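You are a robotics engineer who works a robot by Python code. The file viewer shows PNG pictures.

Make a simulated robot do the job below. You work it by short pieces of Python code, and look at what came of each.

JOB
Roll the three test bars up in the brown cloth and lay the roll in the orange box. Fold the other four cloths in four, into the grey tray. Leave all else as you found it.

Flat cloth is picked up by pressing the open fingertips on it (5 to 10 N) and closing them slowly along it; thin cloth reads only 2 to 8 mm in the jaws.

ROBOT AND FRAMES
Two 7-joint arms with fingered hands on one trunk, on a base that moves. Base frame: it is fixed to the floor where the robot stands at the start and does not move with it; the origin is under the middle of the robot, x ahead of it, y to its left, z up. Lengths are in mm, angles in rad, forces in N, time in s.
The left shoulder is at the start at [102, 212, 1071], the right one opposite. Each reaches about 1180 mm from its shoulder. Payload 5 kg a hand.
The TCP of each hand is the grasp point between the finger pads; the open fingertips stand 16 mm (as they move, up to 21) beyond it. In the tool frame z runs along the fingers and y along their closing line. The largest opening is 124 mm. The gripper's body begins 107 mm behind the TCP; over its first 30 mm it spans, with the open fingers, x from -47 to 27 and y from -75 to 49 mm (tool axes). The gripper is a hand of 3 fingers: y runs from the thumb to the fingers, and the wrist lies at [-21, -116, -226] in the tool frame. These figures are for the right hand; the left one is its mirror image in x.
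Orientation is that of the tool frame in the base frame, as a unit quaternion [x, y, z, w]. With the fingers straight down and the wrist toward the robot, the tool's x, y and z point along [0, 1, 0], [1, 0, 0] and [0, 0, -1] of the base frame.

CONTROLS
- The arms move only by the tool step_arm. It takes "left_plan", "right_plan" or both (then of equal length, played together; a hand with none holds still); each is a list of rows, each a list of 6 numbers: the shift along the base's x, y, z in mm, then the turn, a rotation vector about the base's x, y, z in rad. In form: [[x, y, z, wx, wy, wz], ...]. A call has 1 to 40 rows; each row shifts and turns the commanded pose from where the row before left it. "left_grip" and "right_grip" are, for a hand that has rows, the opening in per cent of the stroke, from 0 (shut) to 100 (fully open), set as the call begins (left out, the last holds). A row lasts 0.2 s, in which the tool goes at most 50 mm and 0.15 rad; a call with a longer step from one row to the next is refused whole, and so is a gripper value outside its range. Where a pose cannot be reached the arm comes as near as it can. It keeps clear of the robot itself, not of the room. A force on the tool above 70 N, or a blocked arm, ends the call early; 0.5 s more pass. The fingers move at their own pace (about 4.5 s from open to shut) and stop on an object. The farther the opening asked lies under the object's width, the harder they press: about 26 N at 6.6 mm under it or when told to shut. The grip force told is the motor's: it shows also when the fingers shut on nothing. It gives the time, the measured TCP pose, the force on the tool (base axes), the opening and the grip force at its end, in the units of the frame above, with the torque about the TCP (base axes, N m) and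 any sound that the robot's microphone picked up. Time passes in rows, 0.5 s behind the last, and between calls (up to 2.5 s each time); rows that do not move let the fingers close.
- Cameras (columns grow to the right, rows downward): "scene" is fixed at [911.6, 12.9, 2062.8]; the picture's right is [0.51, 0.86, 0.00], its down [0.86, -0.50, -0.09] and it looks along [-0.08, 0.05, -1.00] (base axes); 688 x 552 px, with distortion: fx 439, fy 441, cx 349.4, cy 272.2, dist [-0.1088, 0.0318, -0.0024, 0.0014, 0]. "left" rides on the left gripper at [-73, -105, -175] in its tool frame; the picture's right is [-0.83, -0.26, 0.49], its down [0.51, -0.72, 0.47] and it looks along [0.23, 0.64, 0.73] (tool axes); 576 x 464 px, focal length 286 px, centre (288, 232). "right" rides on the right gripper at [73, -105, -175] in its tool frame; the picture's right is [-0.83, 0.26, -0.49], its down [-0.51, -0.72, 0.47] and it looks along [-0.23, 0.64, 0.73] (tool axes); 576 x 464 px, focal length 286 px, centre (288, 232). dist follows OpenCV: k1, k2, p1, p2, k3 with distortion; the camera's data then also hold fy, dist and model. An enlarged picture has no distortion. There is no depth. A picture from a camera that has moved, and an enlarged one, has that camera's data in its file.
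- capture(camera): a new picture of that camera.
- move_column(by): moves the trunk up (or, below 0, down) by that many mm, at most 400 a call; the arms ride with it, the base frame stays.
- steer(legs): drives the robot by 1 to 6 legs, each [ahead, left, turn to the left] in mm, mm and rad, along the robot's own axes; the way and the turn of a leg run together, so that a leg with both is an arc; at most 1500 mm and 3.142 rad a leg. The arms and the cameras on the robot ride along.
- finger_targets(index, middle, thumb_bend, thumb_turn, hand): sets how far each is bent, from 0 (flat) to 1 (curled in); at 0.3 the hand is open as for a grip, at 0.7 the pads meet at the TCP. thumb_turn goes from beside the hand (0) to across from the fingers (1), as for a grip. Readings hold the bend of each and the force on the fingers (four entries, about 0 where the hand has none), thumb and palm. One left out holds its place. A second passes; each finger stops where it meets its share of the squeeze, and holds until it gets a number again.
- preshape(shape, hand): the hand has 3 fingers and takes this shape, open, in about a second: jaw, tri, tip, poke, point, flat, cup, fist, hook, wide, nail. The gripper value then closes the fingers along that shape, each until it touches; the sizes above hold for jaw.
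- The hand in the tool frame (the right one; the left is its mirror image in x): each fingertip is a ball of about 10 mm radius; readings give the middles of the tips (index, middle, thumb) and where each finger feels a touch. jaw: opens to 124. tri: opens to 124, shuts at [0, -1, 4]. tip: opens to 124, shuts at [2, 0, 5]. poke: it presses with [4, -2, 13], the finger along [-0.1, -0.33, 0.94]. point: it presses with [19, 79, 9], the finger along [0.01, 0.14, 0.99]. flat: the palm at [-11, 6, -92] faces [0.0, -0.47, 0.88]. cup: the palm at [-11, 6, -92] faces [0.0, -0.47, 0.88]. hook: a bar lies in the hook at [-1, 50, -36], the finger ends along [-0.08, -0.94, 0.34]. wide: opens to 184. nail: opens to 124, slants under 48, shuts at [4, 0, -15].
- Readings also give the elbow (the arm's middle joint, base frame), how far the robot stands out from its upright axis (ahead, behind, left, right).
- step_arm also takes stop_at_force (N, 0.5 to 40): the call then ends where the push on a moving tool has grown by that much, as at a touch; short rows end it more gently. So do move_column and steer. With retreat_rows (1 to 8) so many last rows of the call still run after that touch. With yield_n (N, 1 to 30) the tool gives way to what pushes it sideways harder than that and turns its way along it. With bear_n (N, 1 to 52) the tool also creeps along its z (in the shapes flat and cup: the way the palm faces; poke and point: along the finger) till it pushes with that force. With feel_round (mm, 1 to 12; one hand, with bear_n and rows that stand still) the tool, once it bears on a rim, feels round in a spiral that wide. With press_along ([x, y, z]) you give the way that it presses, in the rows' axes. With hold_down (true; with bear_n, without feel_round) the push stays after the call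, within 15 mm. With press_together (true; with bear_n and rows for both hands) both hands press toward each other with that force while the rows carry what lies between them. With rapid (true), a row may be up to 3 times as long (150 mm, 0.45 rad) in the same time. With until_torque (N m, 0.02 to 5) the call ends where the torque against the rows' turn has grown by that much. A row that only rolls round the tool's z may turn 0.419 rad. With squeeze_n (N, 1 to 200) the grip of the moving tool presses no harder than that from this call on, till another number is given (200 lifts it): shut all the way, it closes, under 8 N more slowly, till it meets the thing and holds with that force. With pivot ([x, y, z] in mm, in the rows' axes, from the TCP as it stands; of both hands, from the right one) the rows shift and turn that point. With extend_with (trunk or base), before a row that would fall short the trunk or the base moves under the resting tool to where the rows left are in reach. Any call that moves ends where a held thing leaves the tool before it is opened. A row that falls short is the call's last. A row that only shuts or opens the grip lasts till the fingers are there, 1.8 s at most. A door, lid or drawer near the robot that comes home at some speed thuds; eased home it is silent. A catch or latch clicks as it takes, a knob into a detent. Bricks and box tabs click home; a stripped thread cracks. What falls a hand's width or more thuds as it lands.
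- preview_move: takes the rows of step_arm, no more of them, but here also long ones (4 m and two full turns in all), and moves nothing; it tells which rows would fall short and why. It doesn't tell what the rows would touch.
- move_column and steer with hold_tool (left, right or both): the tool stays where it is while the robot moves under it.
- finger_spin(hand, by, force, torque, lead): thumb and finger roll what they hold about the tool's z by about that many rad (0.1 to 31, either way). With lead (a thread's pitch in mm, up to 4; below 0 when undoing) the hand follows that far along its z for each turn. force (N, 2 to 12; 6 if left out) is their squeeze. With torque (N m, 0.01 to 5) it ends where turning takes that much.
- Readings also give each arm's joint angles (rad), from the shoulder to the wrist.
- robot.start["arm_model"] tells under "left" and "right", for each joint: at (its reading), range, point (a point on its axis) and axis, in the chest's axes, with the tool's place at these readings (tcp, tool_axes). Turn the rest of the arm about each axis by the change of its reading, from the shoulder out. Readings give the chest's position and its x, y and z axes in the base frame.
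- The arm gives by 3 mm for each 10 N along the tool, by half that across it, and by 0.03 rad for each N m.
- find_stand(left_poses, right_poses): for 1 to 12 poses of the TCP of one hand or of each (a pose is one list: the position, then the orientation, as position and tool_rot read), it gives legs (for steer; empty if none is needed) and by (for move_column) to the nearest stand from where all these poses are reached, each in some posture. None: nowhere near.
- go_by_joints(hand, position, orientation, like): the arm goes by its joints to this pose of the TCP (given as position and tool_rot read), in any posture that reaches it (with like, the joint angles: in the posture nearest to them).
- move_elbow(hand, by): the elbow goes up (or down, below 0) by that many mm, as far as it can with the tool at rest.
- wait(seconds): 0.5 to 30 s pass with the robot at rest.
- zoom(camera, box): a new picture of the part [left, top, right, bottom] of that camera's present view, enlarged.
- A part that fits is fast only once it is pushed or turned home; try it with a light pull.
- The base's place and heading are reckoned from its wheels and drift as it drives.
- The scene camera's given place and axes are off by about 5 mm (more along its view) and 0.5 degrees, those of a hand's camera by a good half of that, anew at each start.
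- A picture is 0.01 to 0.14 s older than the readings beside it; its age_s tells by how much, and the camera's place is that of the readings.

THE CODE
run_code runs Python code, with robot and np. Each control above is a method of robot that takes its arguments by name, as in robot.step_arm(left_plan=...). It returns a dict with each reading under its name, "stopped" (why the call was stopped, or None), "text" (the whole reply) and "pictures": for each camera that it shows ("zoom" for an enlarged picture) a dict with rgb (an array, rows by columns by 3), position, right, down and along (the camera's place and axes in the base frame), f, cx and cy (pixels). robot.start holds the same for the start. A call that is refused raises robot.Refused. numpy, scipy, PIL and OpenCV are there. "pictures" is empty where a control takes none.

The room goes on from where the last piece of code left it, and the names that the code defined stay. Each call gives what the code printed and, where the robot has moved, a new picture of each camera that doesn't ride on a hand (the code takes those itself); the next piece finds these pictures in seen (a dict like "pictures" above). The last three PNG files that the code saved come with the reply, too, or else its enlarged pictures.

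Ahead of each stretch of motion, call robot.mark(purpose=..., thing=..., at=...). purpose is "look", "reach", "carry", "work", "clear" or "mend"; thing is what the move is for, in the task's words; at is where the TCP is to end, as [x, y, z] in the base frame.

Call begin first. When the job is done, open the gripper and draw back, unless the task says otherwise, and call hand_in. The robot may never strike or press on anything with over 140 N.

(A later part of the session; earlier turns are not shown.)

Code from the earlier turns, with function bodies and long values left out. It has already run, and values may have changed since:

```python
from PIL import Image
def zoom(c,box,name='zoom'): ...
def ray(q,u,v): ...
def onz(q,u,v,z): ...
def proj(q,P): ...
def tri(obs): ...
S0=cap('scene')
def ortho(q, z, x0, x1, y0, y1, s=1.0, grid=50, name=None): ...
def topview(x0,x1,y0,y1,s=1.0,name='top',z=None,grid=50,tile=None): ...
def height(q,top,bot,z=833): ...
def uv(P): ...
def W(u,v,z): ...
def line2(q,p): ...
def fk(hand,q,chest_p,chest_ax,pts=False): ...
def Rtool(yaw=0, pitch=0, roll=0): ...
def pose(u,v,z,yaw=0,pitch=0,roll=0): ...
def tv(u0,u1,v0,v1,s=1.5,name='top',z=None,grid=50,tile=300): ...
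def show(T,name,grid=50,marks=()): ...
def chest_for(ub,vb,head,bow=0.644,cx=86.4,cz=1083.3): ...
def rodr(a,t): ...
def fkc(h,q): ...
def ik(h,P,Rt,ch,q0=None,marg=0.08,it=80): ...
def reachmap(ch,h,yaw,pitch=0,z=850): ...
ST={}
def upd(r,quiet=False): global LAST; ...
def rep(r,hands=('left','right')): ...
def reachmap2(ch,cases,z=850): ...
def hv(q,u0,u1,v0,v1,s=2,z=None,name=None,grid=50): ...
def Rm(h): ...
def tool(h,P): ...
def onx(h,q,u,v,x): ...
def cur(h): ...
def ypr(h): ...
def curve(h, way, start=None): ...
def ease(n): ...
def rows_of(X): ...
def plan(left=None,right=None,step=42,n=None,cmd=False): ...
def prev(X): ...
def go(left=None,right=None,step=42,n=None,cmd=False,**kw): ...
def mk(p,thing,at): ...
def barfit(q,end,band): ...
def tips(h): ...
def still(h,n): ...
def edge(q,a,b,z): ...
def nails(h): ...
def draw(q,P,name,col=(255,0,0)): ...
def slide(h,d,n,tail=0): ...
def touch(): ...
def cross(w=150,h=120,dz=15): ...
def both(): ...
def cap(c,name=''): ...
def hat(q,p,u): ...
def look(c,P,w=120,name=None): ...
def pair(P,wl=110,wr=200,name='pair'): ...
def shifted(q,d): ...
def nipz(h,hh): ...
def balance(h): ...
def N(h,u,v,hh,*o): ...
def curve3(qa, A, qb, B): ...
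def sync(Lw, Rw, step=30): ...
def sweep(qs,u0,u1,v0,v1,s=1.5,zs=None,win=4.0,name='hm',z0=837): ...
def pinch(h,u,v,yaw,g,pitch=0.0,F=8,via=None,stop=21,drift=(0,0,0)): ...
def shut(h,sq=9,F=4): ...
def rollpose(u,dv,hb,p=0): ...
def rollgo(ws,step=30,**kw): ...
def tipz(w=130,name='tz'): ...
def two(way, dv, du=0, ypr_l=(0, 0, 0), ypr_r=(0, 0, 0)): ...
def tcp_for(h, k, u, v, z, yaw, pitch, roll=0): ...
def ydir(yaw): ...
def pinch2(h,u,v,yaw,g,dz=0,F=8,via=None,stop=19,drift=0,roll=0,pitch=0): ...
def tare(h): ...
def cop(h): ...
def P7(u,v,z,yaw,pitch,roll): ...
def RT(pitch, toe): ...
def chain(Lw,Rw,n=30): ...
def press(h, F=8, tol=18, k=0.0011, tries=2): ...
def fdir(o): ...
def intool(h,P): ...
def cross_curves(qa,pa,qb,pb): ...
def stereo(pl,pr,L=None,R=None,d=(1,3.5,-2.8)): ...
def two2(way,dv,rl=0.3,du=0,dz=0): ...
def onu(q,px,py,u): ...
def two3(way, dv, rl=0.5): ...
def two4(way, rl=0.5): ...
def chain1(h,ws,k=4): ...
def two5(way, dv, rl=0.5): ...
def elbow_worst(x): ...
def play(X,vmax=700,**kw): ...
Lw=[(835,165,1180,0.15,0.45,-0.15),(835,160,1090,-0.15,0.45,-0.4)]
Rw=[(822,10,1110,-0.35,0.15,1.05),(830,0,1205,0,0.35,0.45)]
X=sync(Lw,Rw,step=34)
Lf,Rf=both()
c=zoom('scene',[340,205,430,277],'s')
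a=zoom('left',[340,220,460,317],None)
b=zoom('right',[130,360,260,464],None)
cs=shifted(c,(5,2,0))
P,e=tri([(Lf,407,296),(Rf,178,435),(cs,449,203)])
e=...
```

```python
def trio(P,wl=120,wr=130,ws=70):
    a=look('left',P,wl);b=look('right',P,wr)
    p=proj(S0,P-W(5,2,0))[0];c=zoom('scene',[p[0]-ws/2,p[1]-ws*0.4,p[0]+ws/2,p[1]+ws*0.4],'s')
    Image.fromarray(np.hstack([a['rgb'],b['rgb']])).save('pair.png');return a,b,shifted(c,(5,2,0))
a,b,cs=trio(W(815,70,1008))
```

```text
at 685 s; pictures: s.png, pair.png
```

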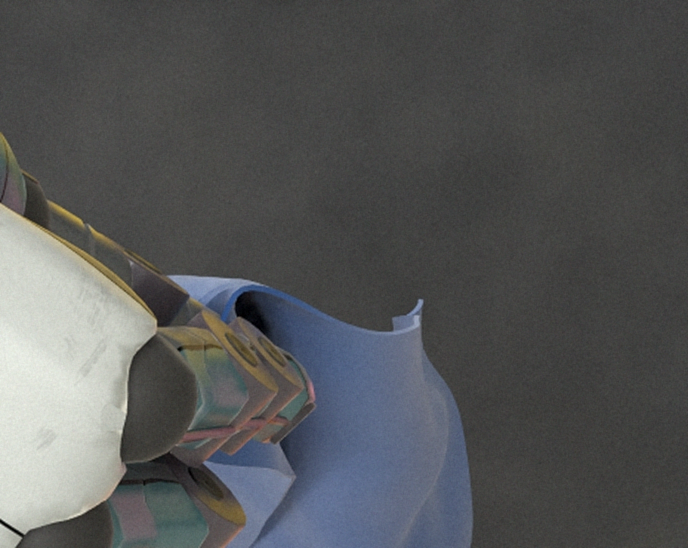

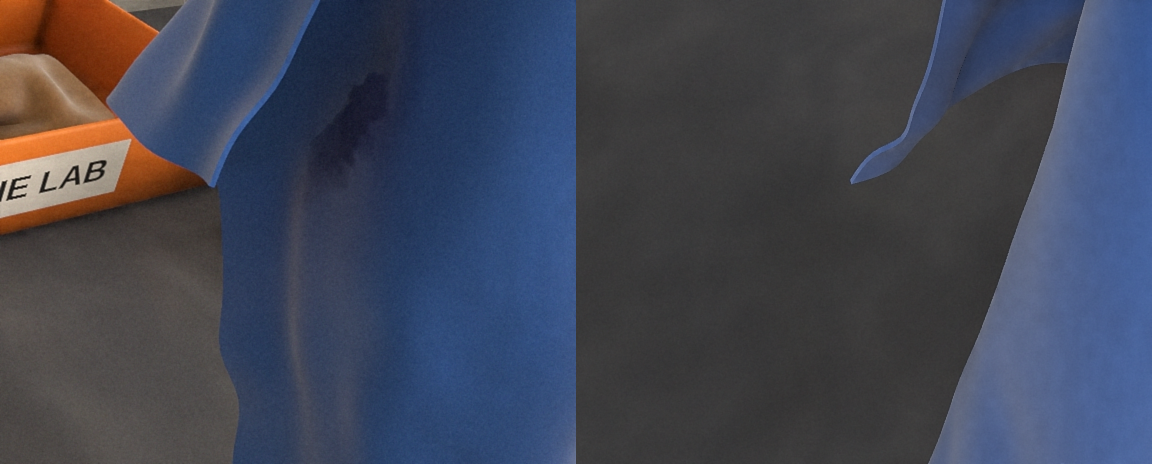

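```python
print(tri([(a,214,186),(b,275,182),(cs,421,299)]))
print(cur('left'),cur('right'))
```

```text
(array([ 804.461,  223.431, 1013.246]), [1.9, 1.9, 1.5])
(array([ 824.586,  200.461, 1030.2  ]), array([[ 0.282,  0.936,  0.209],
       [ 0.652, -0.027, -0.758],
       [-0.704,  0.35 , -0.618]])) (array([ 830.179,    0.087, 1204.2  ]), array([[-0.302,  0.925,  0.231],
       [ 0.863,  0.162,  0.478],
       [ 0.404,  0.344, -0.848]]))
at 685 s; pictures: none, as the robot has not moved
```

```python
P,e=tri([(a,214,186),(b,275,182),(cs,421,299)]);print(uv(P))
a,b,cs=trio(P,wl=170,wr=170,ws=90)
Lf,Rf=both()
Image.fromarray(cs['rgb']).save('s.png')
```

```text
[ 830.954   81.202 1013.246]
at 685 s; pictures: pair.png, both.png, s.png
```

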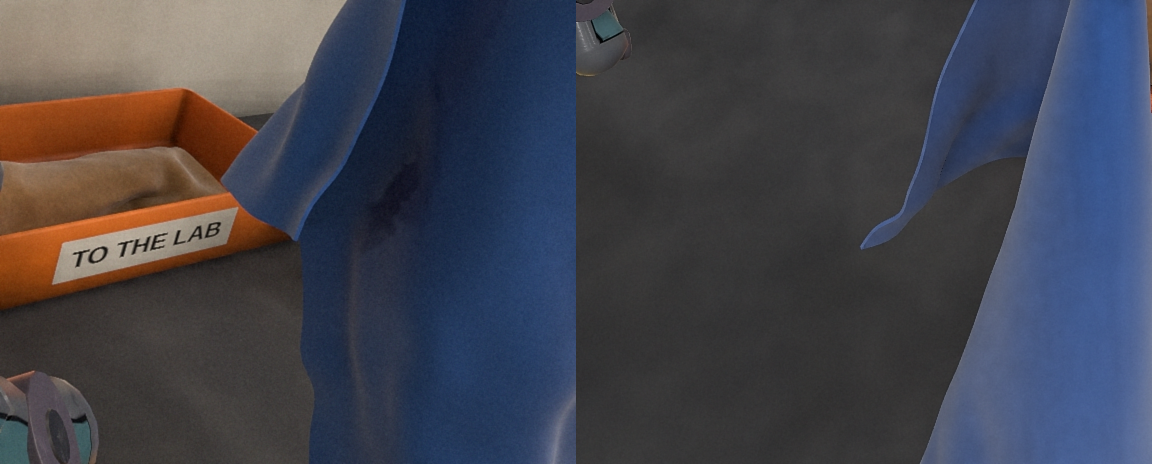

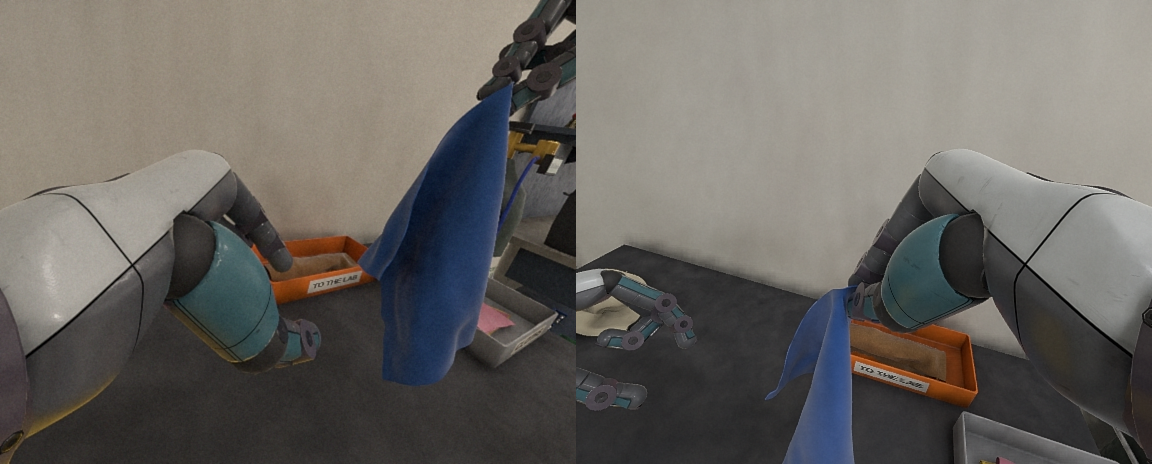

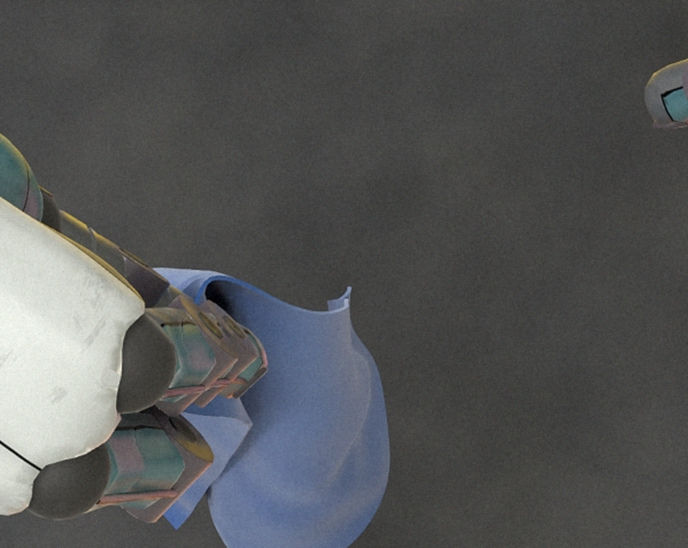

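```python
P,e=tri([(a,298,240),(b,286,248),(cs,349,287)]);print(uv(P),e)
A=shifted(a,(1,3.5,-2.8))
low=cross_curves(A,[(298,240),(280,228),(260,217),(240,203),(222,180)],b,[(286,248),(312,243),(328,228),(345,205),(364,187),(400,165),(450,157)])
for p,e in low: print('low',uv(p).round(),e)
up=cross_curves(A,[(298,240),(306,212),(330,182),(355,147),(380,95),(397,45)],b,[(286,248),(298,230),(326,212),(345,178),(355,140),(360,95),(380,45),(399,0)])
for p,e in up: print('up',uv(p).round(),e)
a2,b2,cs2=trio(P,wl=70,wr=60,ws=40)
Image.fromarray(cs2['rgb']).save('s.png')
```

```text
[ 830.927   80.834 1013.347] [2.0, 1.9, 1.4]
low [ 832.   83. 1010.] [1.5, 1.5]
low [ 841.   77. 1006.] [0.0, 0.0]
low [ 851.   75. 1003.] [0.1, 0.1]
low [ 861.   73. 1002.] [0.1, 0.1]
low [878.  63. 999.] [0.0, 0.0]
up [ 832.   83. 1010.] [1.5, 1.5]
up [ 832.   81. 1018.] [0.0, 0.0]
up [ 831.   77. 1029.] [0.0, 0.0]
up [ 831.   70. 1039.] [0.0, 0.0]
up [ 833.   65. 1055.] [0.0, 0.0]
up [ 835.   63. 1070.] [0.1, 0.1]
at 685 s; pictures: pair.png, s.png
```

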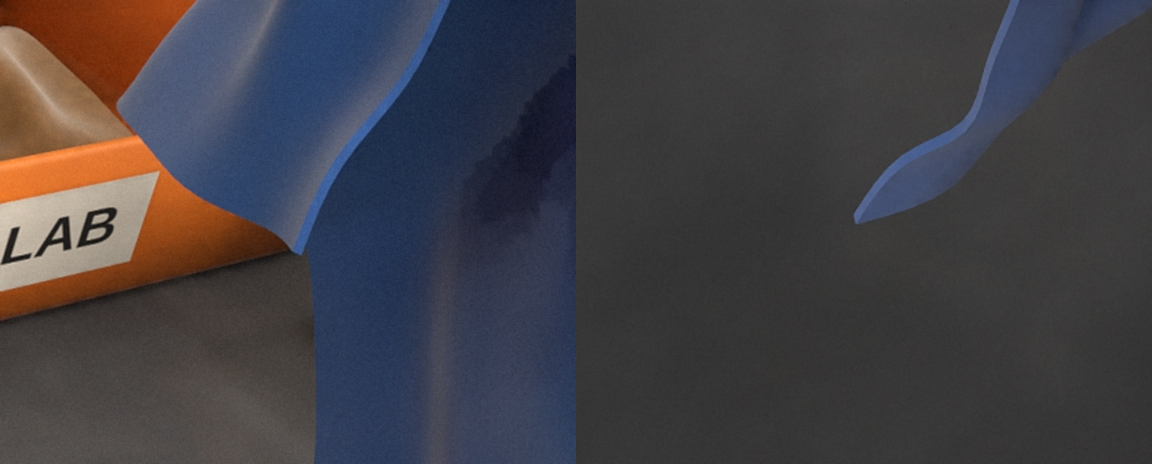

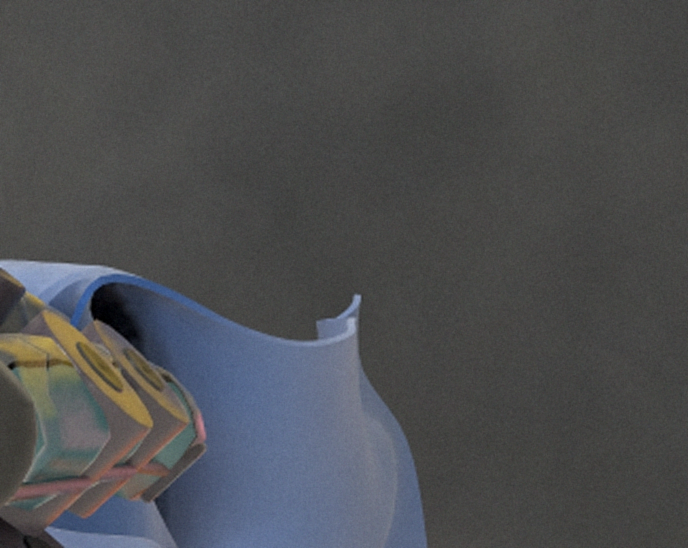

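```python
Lf,Rf=both()
print(uv(Lf['position']),uv(Rf['position']))
for z in (1000,1025,1050):
    print(z,'right sil',[uv(onz(b,*p,z)).round() for p in [(455,160),(435,220),(410,290),(380,370)]])
for p in [(160,270),(200,272),(230,276),(260,292),(300,306),(330,311)]:
    print(p,[uv(onz(cs,*p,z)).round()[:2] for z in (960,1025,1100)])
for p in [(302,260),(302,330),(312,420)]:
    o,d=ray(a,*p);print(p,[uv(o+d*t).round() for t in (270,300,330,360)])
hv(Rf,740,920,-40,140,s=3,z=1020,name='hv',grid=20);
```

```text
[ 686.53   314.099 1152.6  ] [ 666.622   -8.609 1346.7  ]
1000 right sil [array([ 887.,   44., 1000.]), array([ 863.,   43., 1000.]), array([ 839.,   41., 1000.]), array([ 814.,   41., 1000.])]
1025 right sil [array([ 871.,   40., 1025.]), array([ 849.,   39., 1025.]), array([ 826.,   38., 1025.]), array([ 803.,   37., 1025.])]
1050 right sil [array([ 855.,   36., 1050.]), array([ 835.,   35., 1050.]), array([ 814.,   34., 1050.]), array([ 793.,   34., 1050.])]
(160, 270) [array([783.,  47.]), array([790.,  36.]), array([798.,  23.])]
(200, 272) [array([792.,  56.]), array([799.,  45.]), array([807.,  31.])]
(230, 276) [array([800.,  63.]), array([806.,  51.]), array([813.,  37.])]
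(260, 292) [array([810.,  67.]), array([816.,  55.]), array([822.,  41.])]
(300, 306) [array([823.,  75.]), array([827.,  62.]), array([833.,  47.])]
(330, 311) [array([830.,  81.]), array([835.,  68.]), array([840.,  53.])]
(302, 260) [array([ 808.,  109., 1026.]), array([ 822.,   86., 1012.]), array([835.,  64., 998.]), array([849.,  41., 984.])]
(302, 330) [array([ 799.,  113., 1012.]), array([811.,  91., 996.]), array([824.,  69., 980.]), array([836.,  46., 965.])]
(312, 420) [array([785., 118., 995.]), array([796.,  96., 978.]), array([807.,  74., 960.]), array([818.,  52., 943.])]
at 685 s; pictures: both.png, hv.png
```

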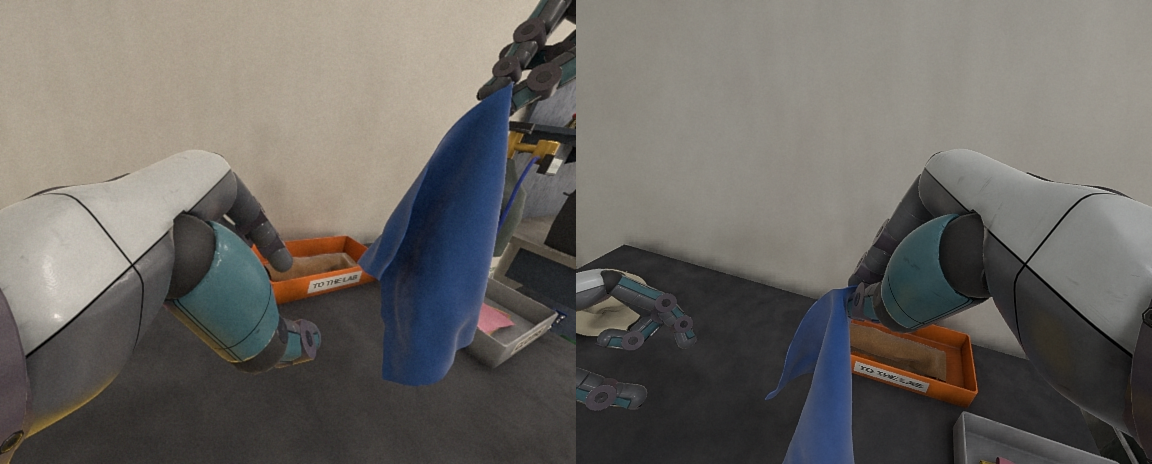

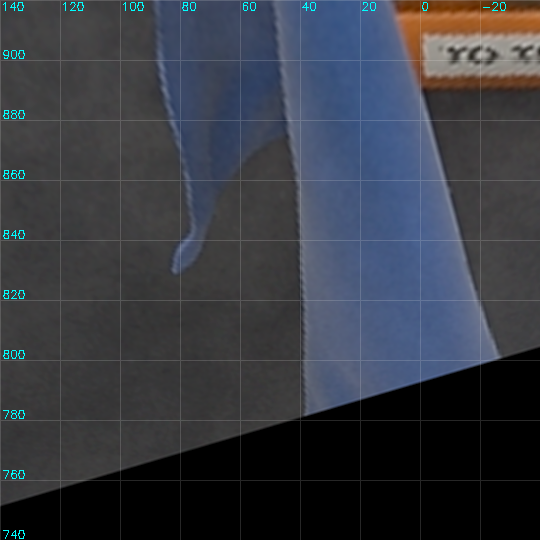

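```python
o=(1.18,0,-1.5);fd=fdir(o);print(fd)
G=np.array([831,81,1013.])+10*fd*[1,1,0]+[0,0,13]+1*ydir(o[0])
print(G)
pre=G-42*fd
mk('reach','blue cloth corner',G)
X=plan(left=[(795,160,1028,0.55,0.15,-1.25),(*pre,*o)],step=40)
print(len(X['left']),elbow_worst(X['left']).round())
play(X,lg=31)
P=W(831,81,1013)
a,b,cs=trio(P,wl=150,wr=110,ws=60);Image.fromarray(cs['rgb']).save('s.png');print(ST['left_joints'] if 'left_joints' in ST else [k for k in ST])
```

```text
[ 0.922 -0.38  -0.071]
[ 840.604   78.125 1026.   ]
16 [660. 662. 666. 669. 671. 670. 668. 663. 655. 643. 627. 605. 579. 547. 518. 507.]
t 688.9 stopped None
  left uvz [ 801.6   94.6 1029.4] F [ 0.5 -0.5 -0.8] gap 28.6 gf 0.1 ff [0.0, 0.1, 0.1, 0.0, 0.1, 0.0] elb [163. 105. 807.]
  >> ['stops so far: 1']
['stopped', 'time', 'left_position', 'left_tool_rot', 'left_ft_force', 'left_torque', 'left_finger_gap', 'left_grip_force', 'left_shape', 'left_bend', 'left_finger forces', 'left_fingertips', 'left_joint angles', 'left_elbow', 'right_position', 'right_tool_rot', 'right_ft_force', 'right_torque', 'right_finger_gap', 'right_grip_force', 'right_shape', 'right_bend', 'right_finger forces', 'right_fingertips', 'right_joint angles', 'right_elbow', 'trunk travel left (down, up)', 'robot x, y, heading', 'stands out', 'chest position', 'chest axes', 'arm_model', "left joints allow a turn about the tool's z of", "right joints allow a turn about the tool's z of", 'left_touch', 'stopped in row 1 (left hand)', 'left_mean force', 'right_mean force', 'right_touch', 'stopped in row 4 (right hand)', 'stopped in row 3 (right hand)', 'stopped in row 3 (left hand)', 'left hand out of reach, approached as far as the arm can', 'the left forearm leant on something, up to 41 N', 'stops so far', 'stopped in row 17 (left hand)', 'the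 left forearm leant on something, up to 16 N']
at 690 s; pictures: scene, pair.png, s.png
```

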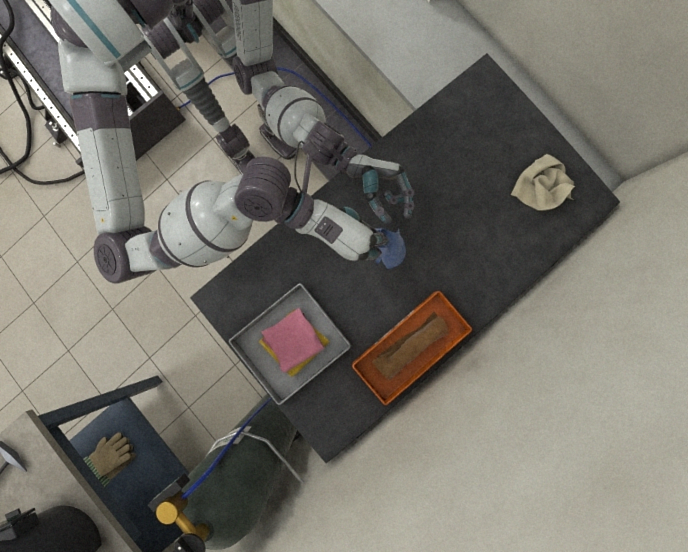

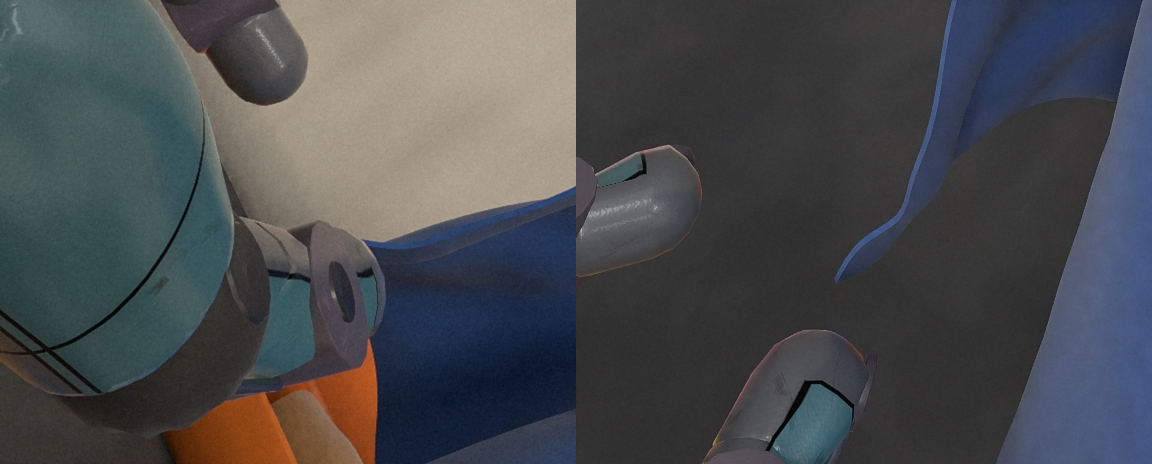

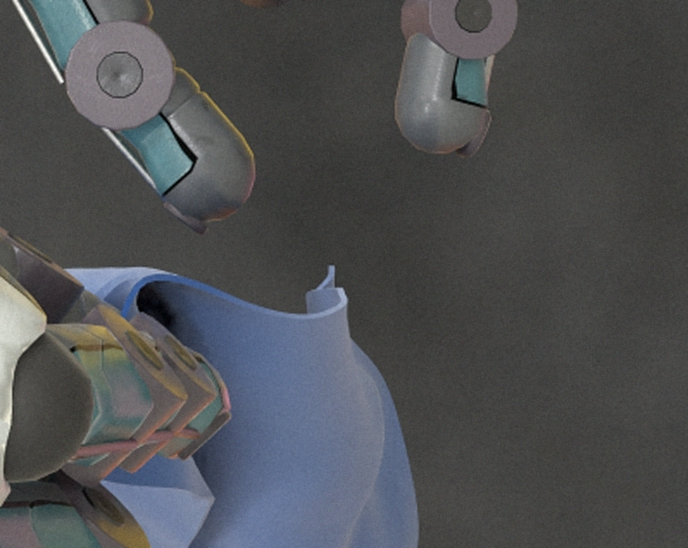

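```python
P,e=tri([(b,260,281),(cs,332,266)]);print(uv(P),e)
T=[uv(t) for t in np.array(ST['left_fingertips'])];print(T)
print(uv(tri([(b,90,182),(cs,440,115)])[0]),uv(tri([(b,245,372),(cs,214,182)])[0]))
print(ST['left_joint angles']);print(LAST['text'][:1500])
```

```text
[ 824.118   82.974 1005.528] [1.0, 1.0]
[array([ 2.208, 24.182,  6.   ]), array([ 11.563,  -5.275, -57.   ]), array([ -4.557, -26.004,   2.3  ])]
[ 816.718  114.632 1036.36 ] [ 796.745   70.131 1032.233]
[0.461, -0.283, -0.222, 2.1, -0.805, -0.709, 1.929]
time: 688.9
left_position: [773.2, 231.6, 1029.4]
left_tool_rot: [0.077, 0.727, -0.077, 0.678]
left_ft_force: [0.6, -0.4, -0.8]
left_torque: [0.05, -0.14, 0.1]
left_finger_gap: 28.6
left_grip_force: 0.1
left_shape: tip
left_bend: [0.59, 0.93, 0.6, 1.0]
left_finger forces: [0.0, 0.1, 0.1, 0.0, 0.1, 0.0]
left_fingertips: [[-2.0, 24.2, 6.0], [12.3, -3.2, -57.0], [0.0, -26.4, 2.3]]
left_joint angles: [0.461, -0.283, -0.222, 2.1, -0.805, -0.709, 1.929]
left_elbow: [142.0, 131.1, 807.2]
right_position: [817.7, 143.7, 1203.9]
right_tool_rot: [0.588, 0.76, 0.27, -0.057]
right_ft_force: [0.7, -1.2, 0.6]
right_torque: [-0.01, 0.14, 0.18]
right_finger_gap: 0.0
right_grip_force: 9.2
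right_shape: tip
right_bend: [0.66, 1.0, 0.7, 1.0]
right_finger forces: [0.1, 0.0, 0.1, 0.0, 0.1, 0.0]
right_fingertips: [[4.2, 6.7, 5.9], [-13.7, -3.1, -71.7], [-0.6, -8.8, 5.0]]
right_joint angles: [1.52, 0.634, -0.756, 2.03, 0.705, -1.323, 1.114]
right_elbow: [552.1, -351.0, 1098.9]
left joints allow a turn about the tool's z of: [6.109, -2.094]
trunk travel left (down, up): [-456.0, 108.0]
robot x, y, heading: [43.3, 43.6, 0.173]
stands out: [810.0, 260.0, 290.0, 570.0]
chest position: [91.9, 51.2, 1272.2]
chest axes: [[0.8923, 0.1559, -0.4236], [-0.1722, 0.9851, -0.0002], [0.4172, 0.0731, 0.9059]]
stops so far: 1
at 690 s; pictures: none, as the robot has not moved
```

```python
a,b,cs=trio(W(831,81,1013),wl=150,wr=110,ws=60);Image.fromarray(cs['rgb']).save('s.png');Lf,Rf=both()
```

```text
at 690 s; pictures: pair.png, s.png, both.png
```

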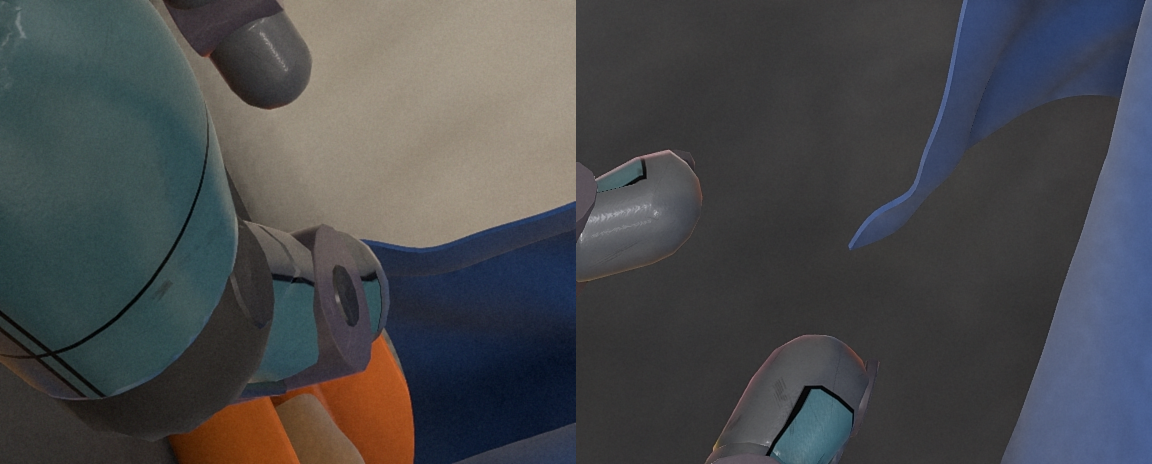

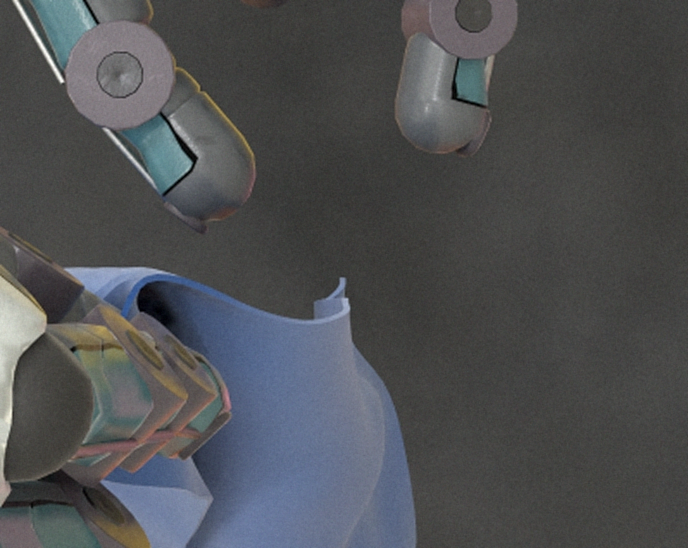

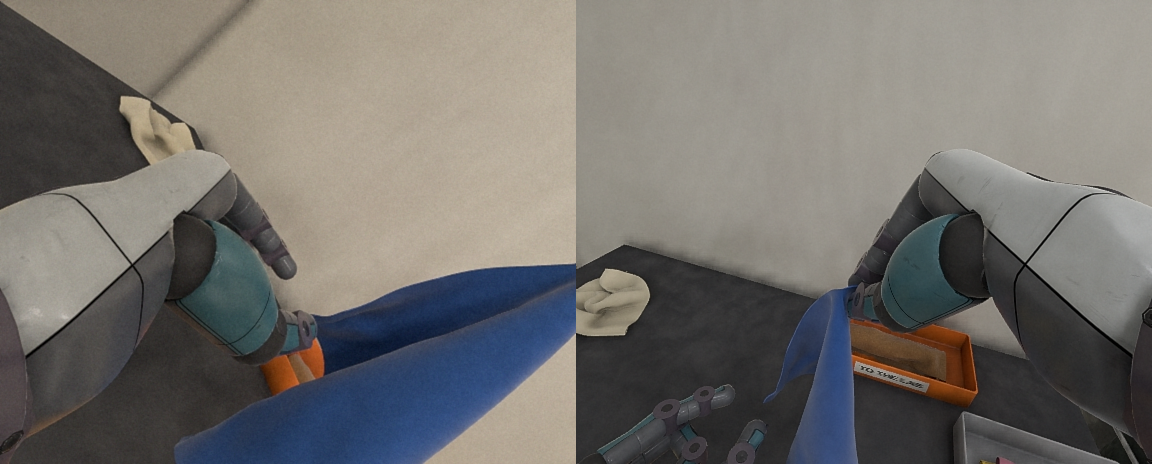

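```python
P,e=tri([(b,274,248),(cs,342,279)]);print(uv(P),e)
G=np.array([839,78.5,1024.])
go(left=[(*G,*o)],step=16,quiet=False)
a,b,cs=trio(W(835,80,1018),wl=150,wr=110,ws=60);Image.fromarray(cs['rgb']).save('s.png')
```

```text
[ 828.142   81.592 1013.252] [1.5, 1.5]
t 691.2 stopped None
  left uvz [ 839.6   78.5 1023.7] F [ 0.5 -0.3 -0.5] gap 28.6 gf 0.0 ff [0.0, 0.1, 0.1, 0.0, 0.0, 0.0] elb [216. 163. 801.]
  >> ['stops so far: 1']
at 692 s; pictures: scene, pair.png, s.png
```

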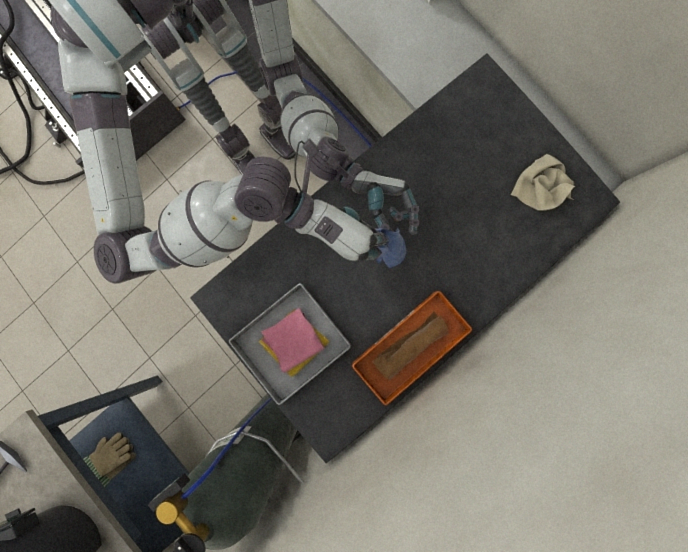

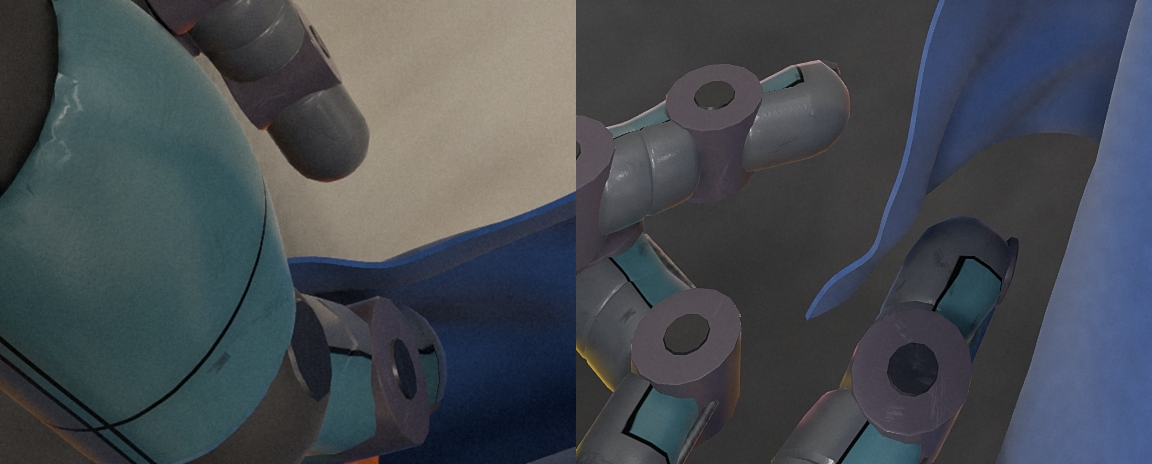

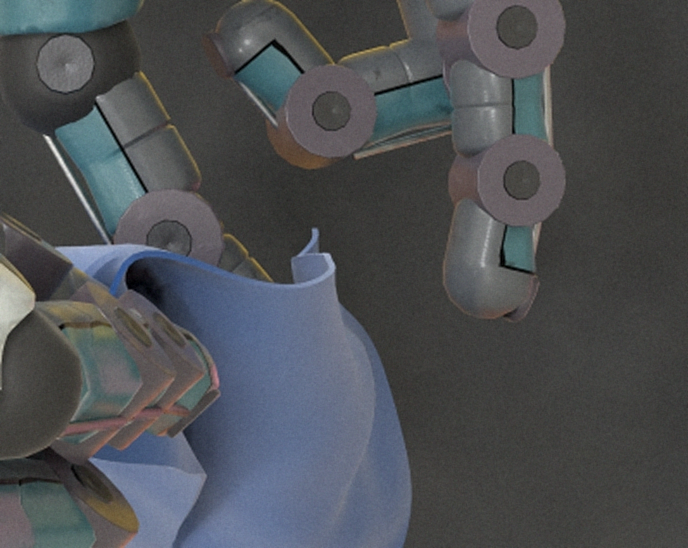

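```python
P,e=tri([(b,231,318),(cs,315,229)]);print(uv(P),e)
play({'left':slide('left',[-3,-2,0],3,5)},lg=0,squeeze_n=10)
print(ST['left_fingertips'])
a,b,cs=trio(W(835,80,1018),wl=170,wr=130,ws=60);Image.fromarray(cs['rgb']).save('s.png')
```

```text
[ 821.157   83.847 1007.988] [1.3, 1.3]
t 694.3 stopped None
  left uvz [ 835.6   76.3 1023.6] F [ 0.6 -0.4 -0.6] gap 0.0 gf 10.0 ff [0.1, 0.0, 0.0, 0.0, 0.1, 0.0] elb [225. 198. 799.]
  >> ['stops so far: 1']
[[-2.4, 9.2, 5.4], [12.3, -3.2, -57.0], [1.1, -10.4, 4.9]]
at 695 s; pictures: scene, pair.png, s.png
```

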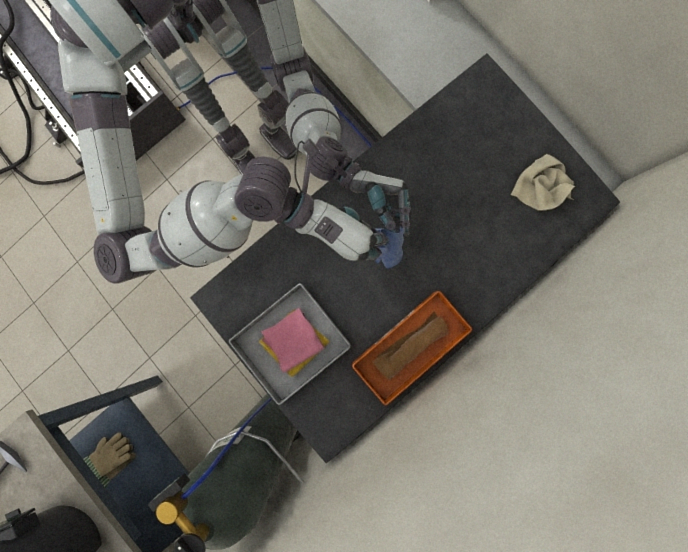

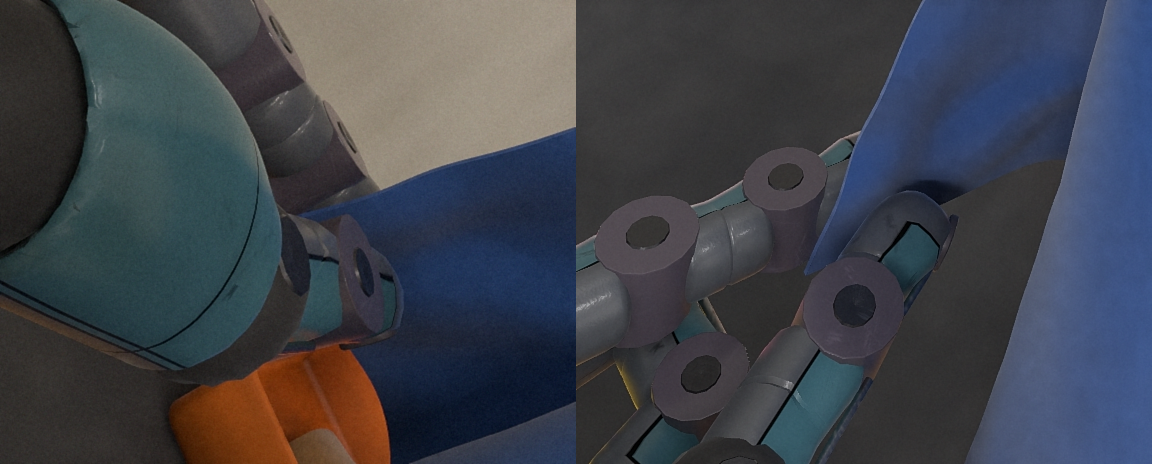

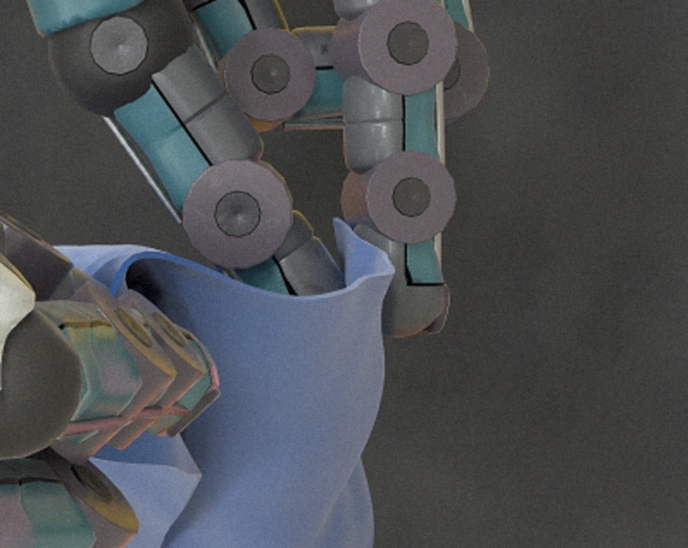

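```python
mk('work','blue cloth',(750,105,1130))
X=sync([(826,116,1075,0.8,0.08,-1.2),(795,120,1122,0.35,0.2,-0.7),(750,104,1130,0,0.3,-0.3)],
       [(822,-25,1198,0,0.35,0.42),(795,-70,1168,0,0.32,0.36),(750,-104,1127,0,0.3,0.3)],step=34)
print(len(X['left']),np.linalg.norm(X['left'][:,:3]-X['right'][:,:3],axis=1).round(),elbow_worst(X['left']).round())
play(X)
print(ST['left_joint angles'])
Lf,Rf=both()
```

```text
20 [196. 194. 191. 189. 189. 188. 187. 185. 185. 185. 187. 189. 193. 197. 200. 203. 205. 206. 208. 208.] [485. 497. 523. 548. 570. 587. 599. 607. 614. 618. 621. 622. 623. 623. 622. 620. 617. 613. 610. 609.]
t 699.7 stopped None
  left uvz [ 751.3  104.4 1130.3] F [ 0.4 -0.5 -0.6] gap 0.0 gf 9.6 ff [0.0, 0.0, 0.0, 0.1, 0.0, 0.1] elb [ 437.  524. 1037.]
  right uvz [ 749.7 -104.8 1127.7] F [ 0.5 -1.4  0.7] gap 0.0 gf 10.0 ff [0.0, 0.0, 0.0, 0.1, 0.0, 0.0] elb [ 383. -539. 1094.]
  >> ['stops so far: 1']
[1.318, 0.663, -0.665, 2.244, 0.595, -1.522, 1.07]
at 700 s; pictures: scene, both.png
```

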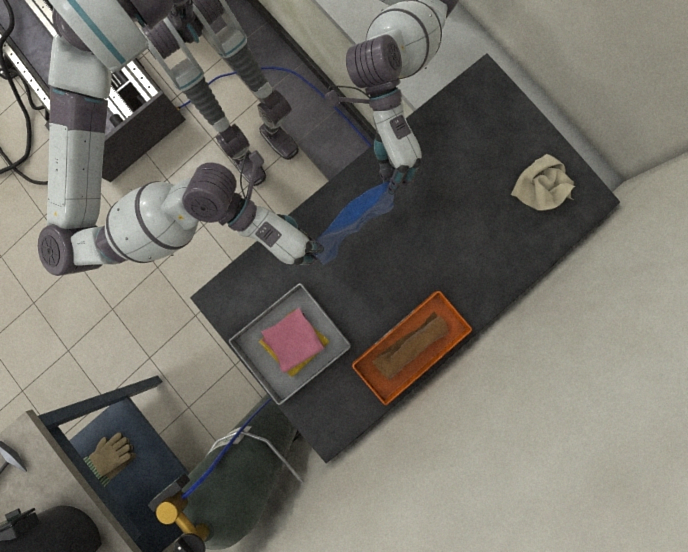

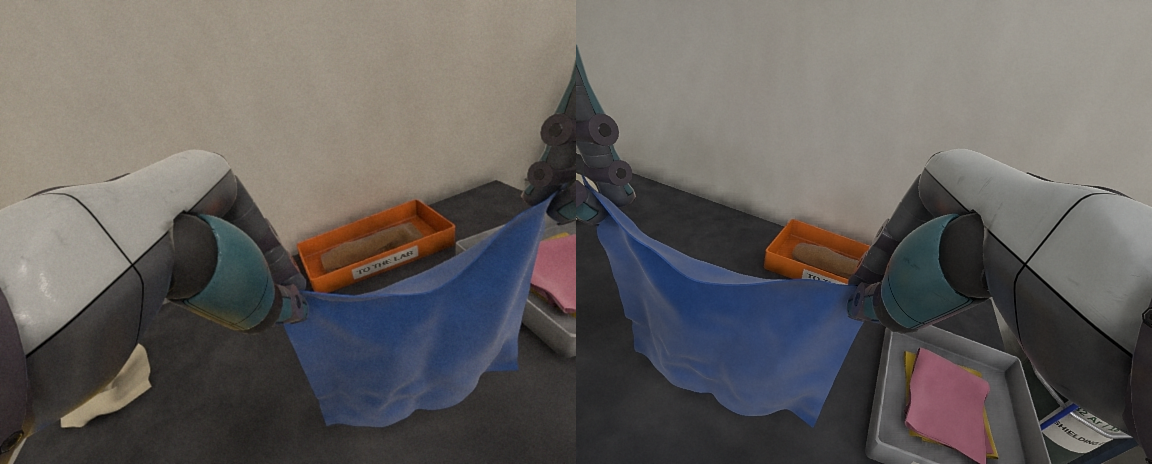

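```python
Lf,Rf=both()
a=zoom('left',[270,170,576,440],None);b=zoom('right',[0,170,306,440],None)
Image.fromarray(np.hstack([a['rgb'],b['rgb']])).save('pair.png');print(a['rgb'].shape)
```

```text
(464, 576, 3)
at 704 s; pictures: both.png, pair.png
```

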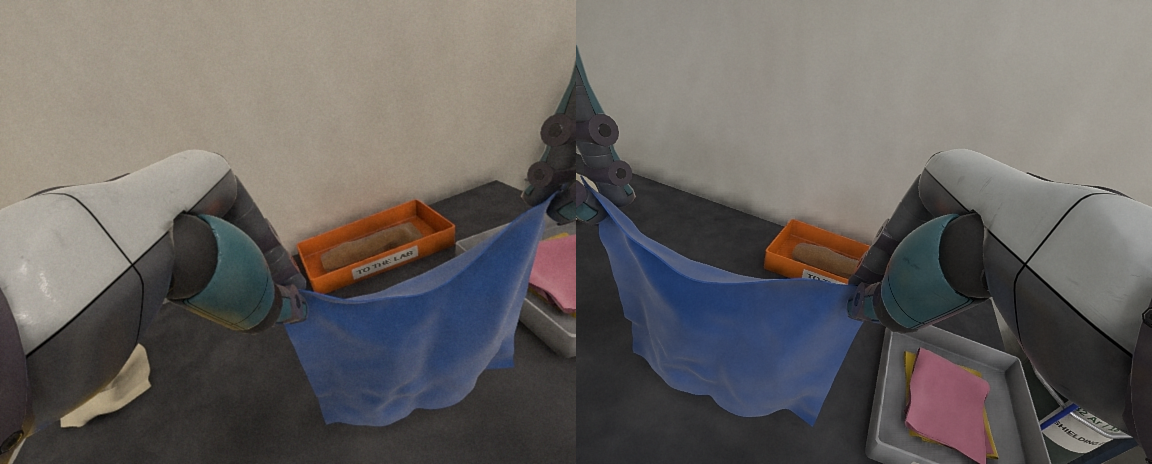

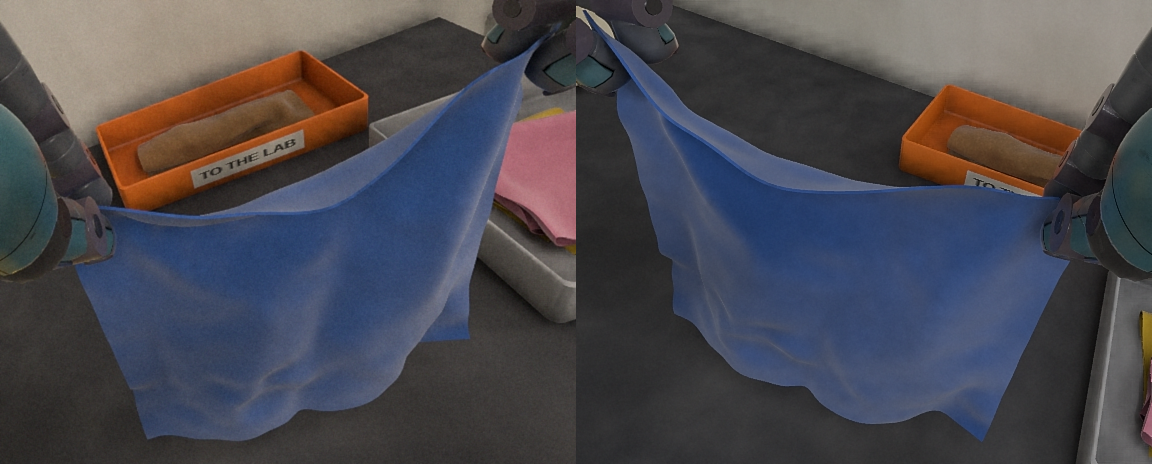

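```python
print('LB',stereo((147,439),(98,313),a,b));print('RB',stereo((469,338),(406,441),a,b))
A=shifted(a,(1,3.5,-2.8))
top=cross_curves(A,[(140,212),(200,216),(260,213),(320,208),(360,188),(400,160),(440,112),(480,78),(520,52)],b,[(10,12),(40,48),(60,85),(95,122),(150,155),(190,182),(240,192),(330,188),(400,186),(470,198)])
pts=[cur('left')[0]]+[uv(p) for p,e in top]+[cur('right')[0]]
print(np.round(pts));print('len',np.linalg.norm(np.diff(pts,axis=0),axis=1).sum())
bot=cross_curves(A,[(180,437),(230,441),(270,431),(300,410),(350,408),(390,383),(410,350)],b,[(98,313),(120,328),(145,360),(180,380),(228,388),(260,413),(300,423),(340,418),(365,410),(406,441)])
print([ (uv(p).round(),e[0]) for p,e in bot])
```

```text
LB (array([760.5, 129.4, 890. ]), [0.4, 0.4])
RB (array([ 754.6, -108.1,  879.6]), [0.5, 0.5])
[[ 751.  104. 1130.]
 [ 733.   84. 1132.]
 [ 864.   33.  967.]
 [ 722.   41. 1120.]
 [ 721.   17. 1113.]
 [ 706.   11. 1134.]
 [ 690.   11. 1161.]
 [ 676.   13. 1188.]
 [ 672.    9. 1199.]
 [ 668.    5. 1205.]
 [ 750. -105. 1128.]]
len 743.282913704891
[(array([758., 107., 881.]), 0.1), (array([750.,  75., 867.]), 0.0), (array([797.,  32., 735.]), 0.0), (array([707.,  40., 986.]), 0.0), (array([738.,  -7., 886.]), 0.7), (array([ 687.,   10., 1034.]), 0.0), (array([ 676.,   13., 1081.]), 0.1)]
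at 704 s; pictures: none, as the robot has not moved
```

```python
mk('work','blue cloth, first fold',(890,111,962))
L,R=two2([(738,0,268,.2),(755,0,246,.18),(778,0,228,.15),(828,0,182,.1),(868,0,143,.05),(890,0,123,.05)],222,du=0,dz=-6)
X=sync(L,R,step=24);print(len(X['left']))
play(X)
Lf,Rf=both()
T=tv(660,940,-190,190,s=2,name='top')
```

```text
13
t 706.8 stopped None
  left uvz [889.7 111.  959.1] F [ 0.4 -0.5 -0.1] gap 0.0 gf 10.0 ff [0.1, 0.0, 0.0, 0.0, 0.0, 0.0] elb [ 453.  470. 1003.]
  right uvz [ 890.3 -109.6  962. ] F [ 0.2 -1.3  1. ] gap 0.0 gf 10.4 ff [0.1, 0.1, 0.1, 0.0, 0.0, 0.0] elb [ 435. -469. 1051.]
  >> ['stops so far: 1']
at 708 s; pictures: scene, both.png, top.png
```

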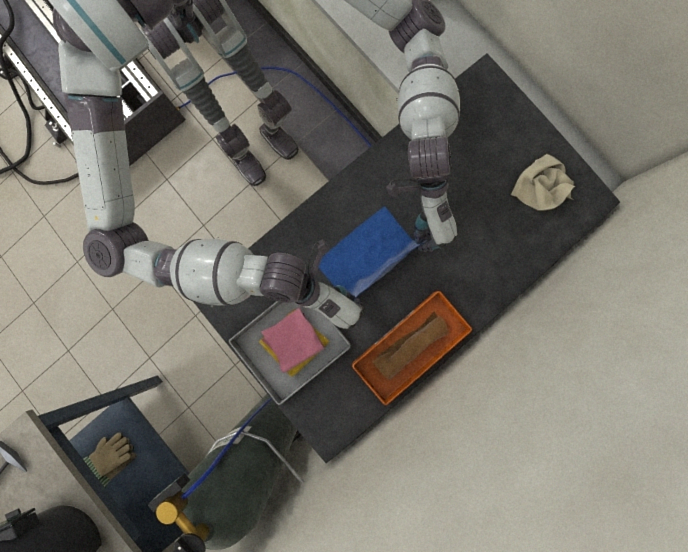

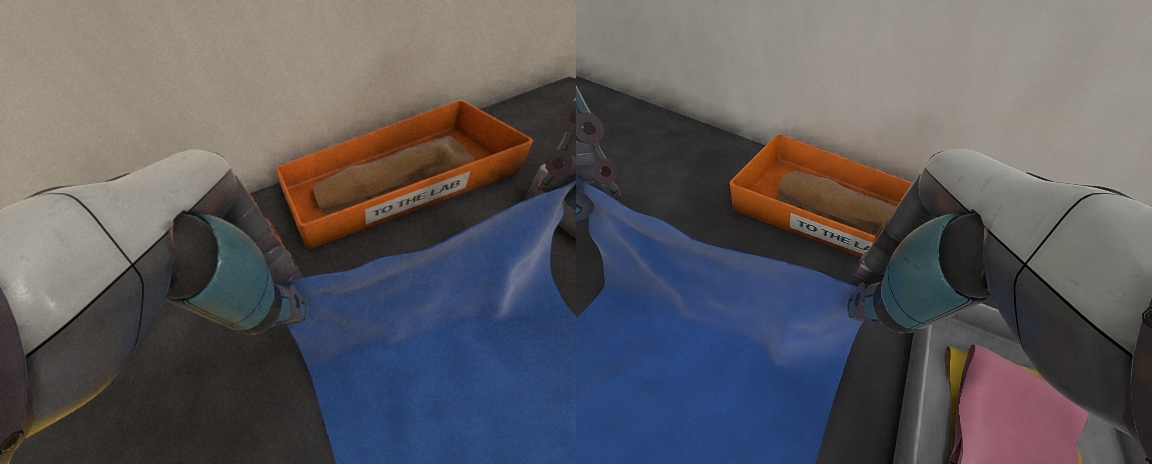

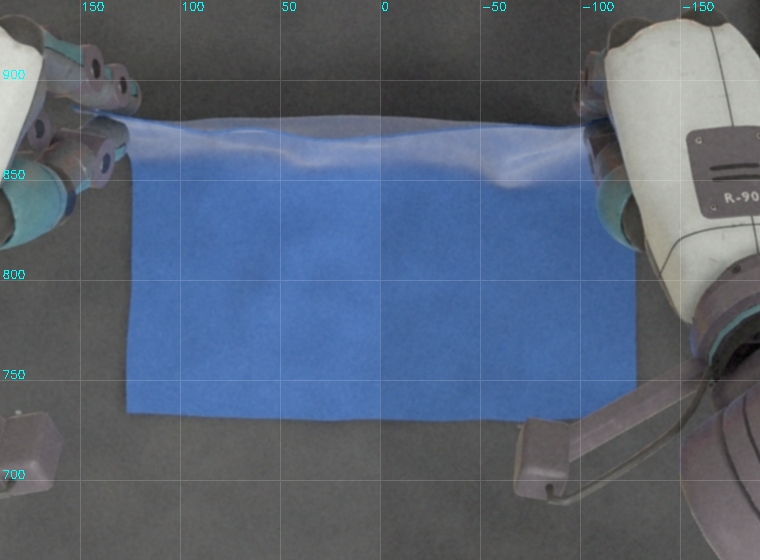

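```python
mk('work','blue cloth, first fold',(776,111,870))
L,R=two2([(862,0,121,.1),(822,0,102,.22),(793,0,68,.36),(782,0,44,.45),(774,0,31,.5)],222,du=6,dz=-2)
X=sync(L,R,step=22);print(len(X['left']))
play(X)
Lf,Rf=both()
T=tv(660,940,-190,190,s=2,name='top')
```

```text
11
t 710.4 stopped None
  left uvz [776.8 110.6 870.3] F [ 0.  -0.4 -0.4] gap 0.0 gf 10.1 ff [0.0, 0.0, 0.0, 0.1, 0.0, 0.1] elb [289. 525. 912.]
  right uvz [ 771.3 -111.1  869.6] F [ 0.4 -1.6  0.5] gap 0.0 gf 10.3 ff [0.1, 0.1, 0.0, 0.1, 0.0, 0.0] elb [ 272. -524.  969.]
  >> ['stops so far: 1']
at 711 s; pictures: scene, both.png, top.png
```

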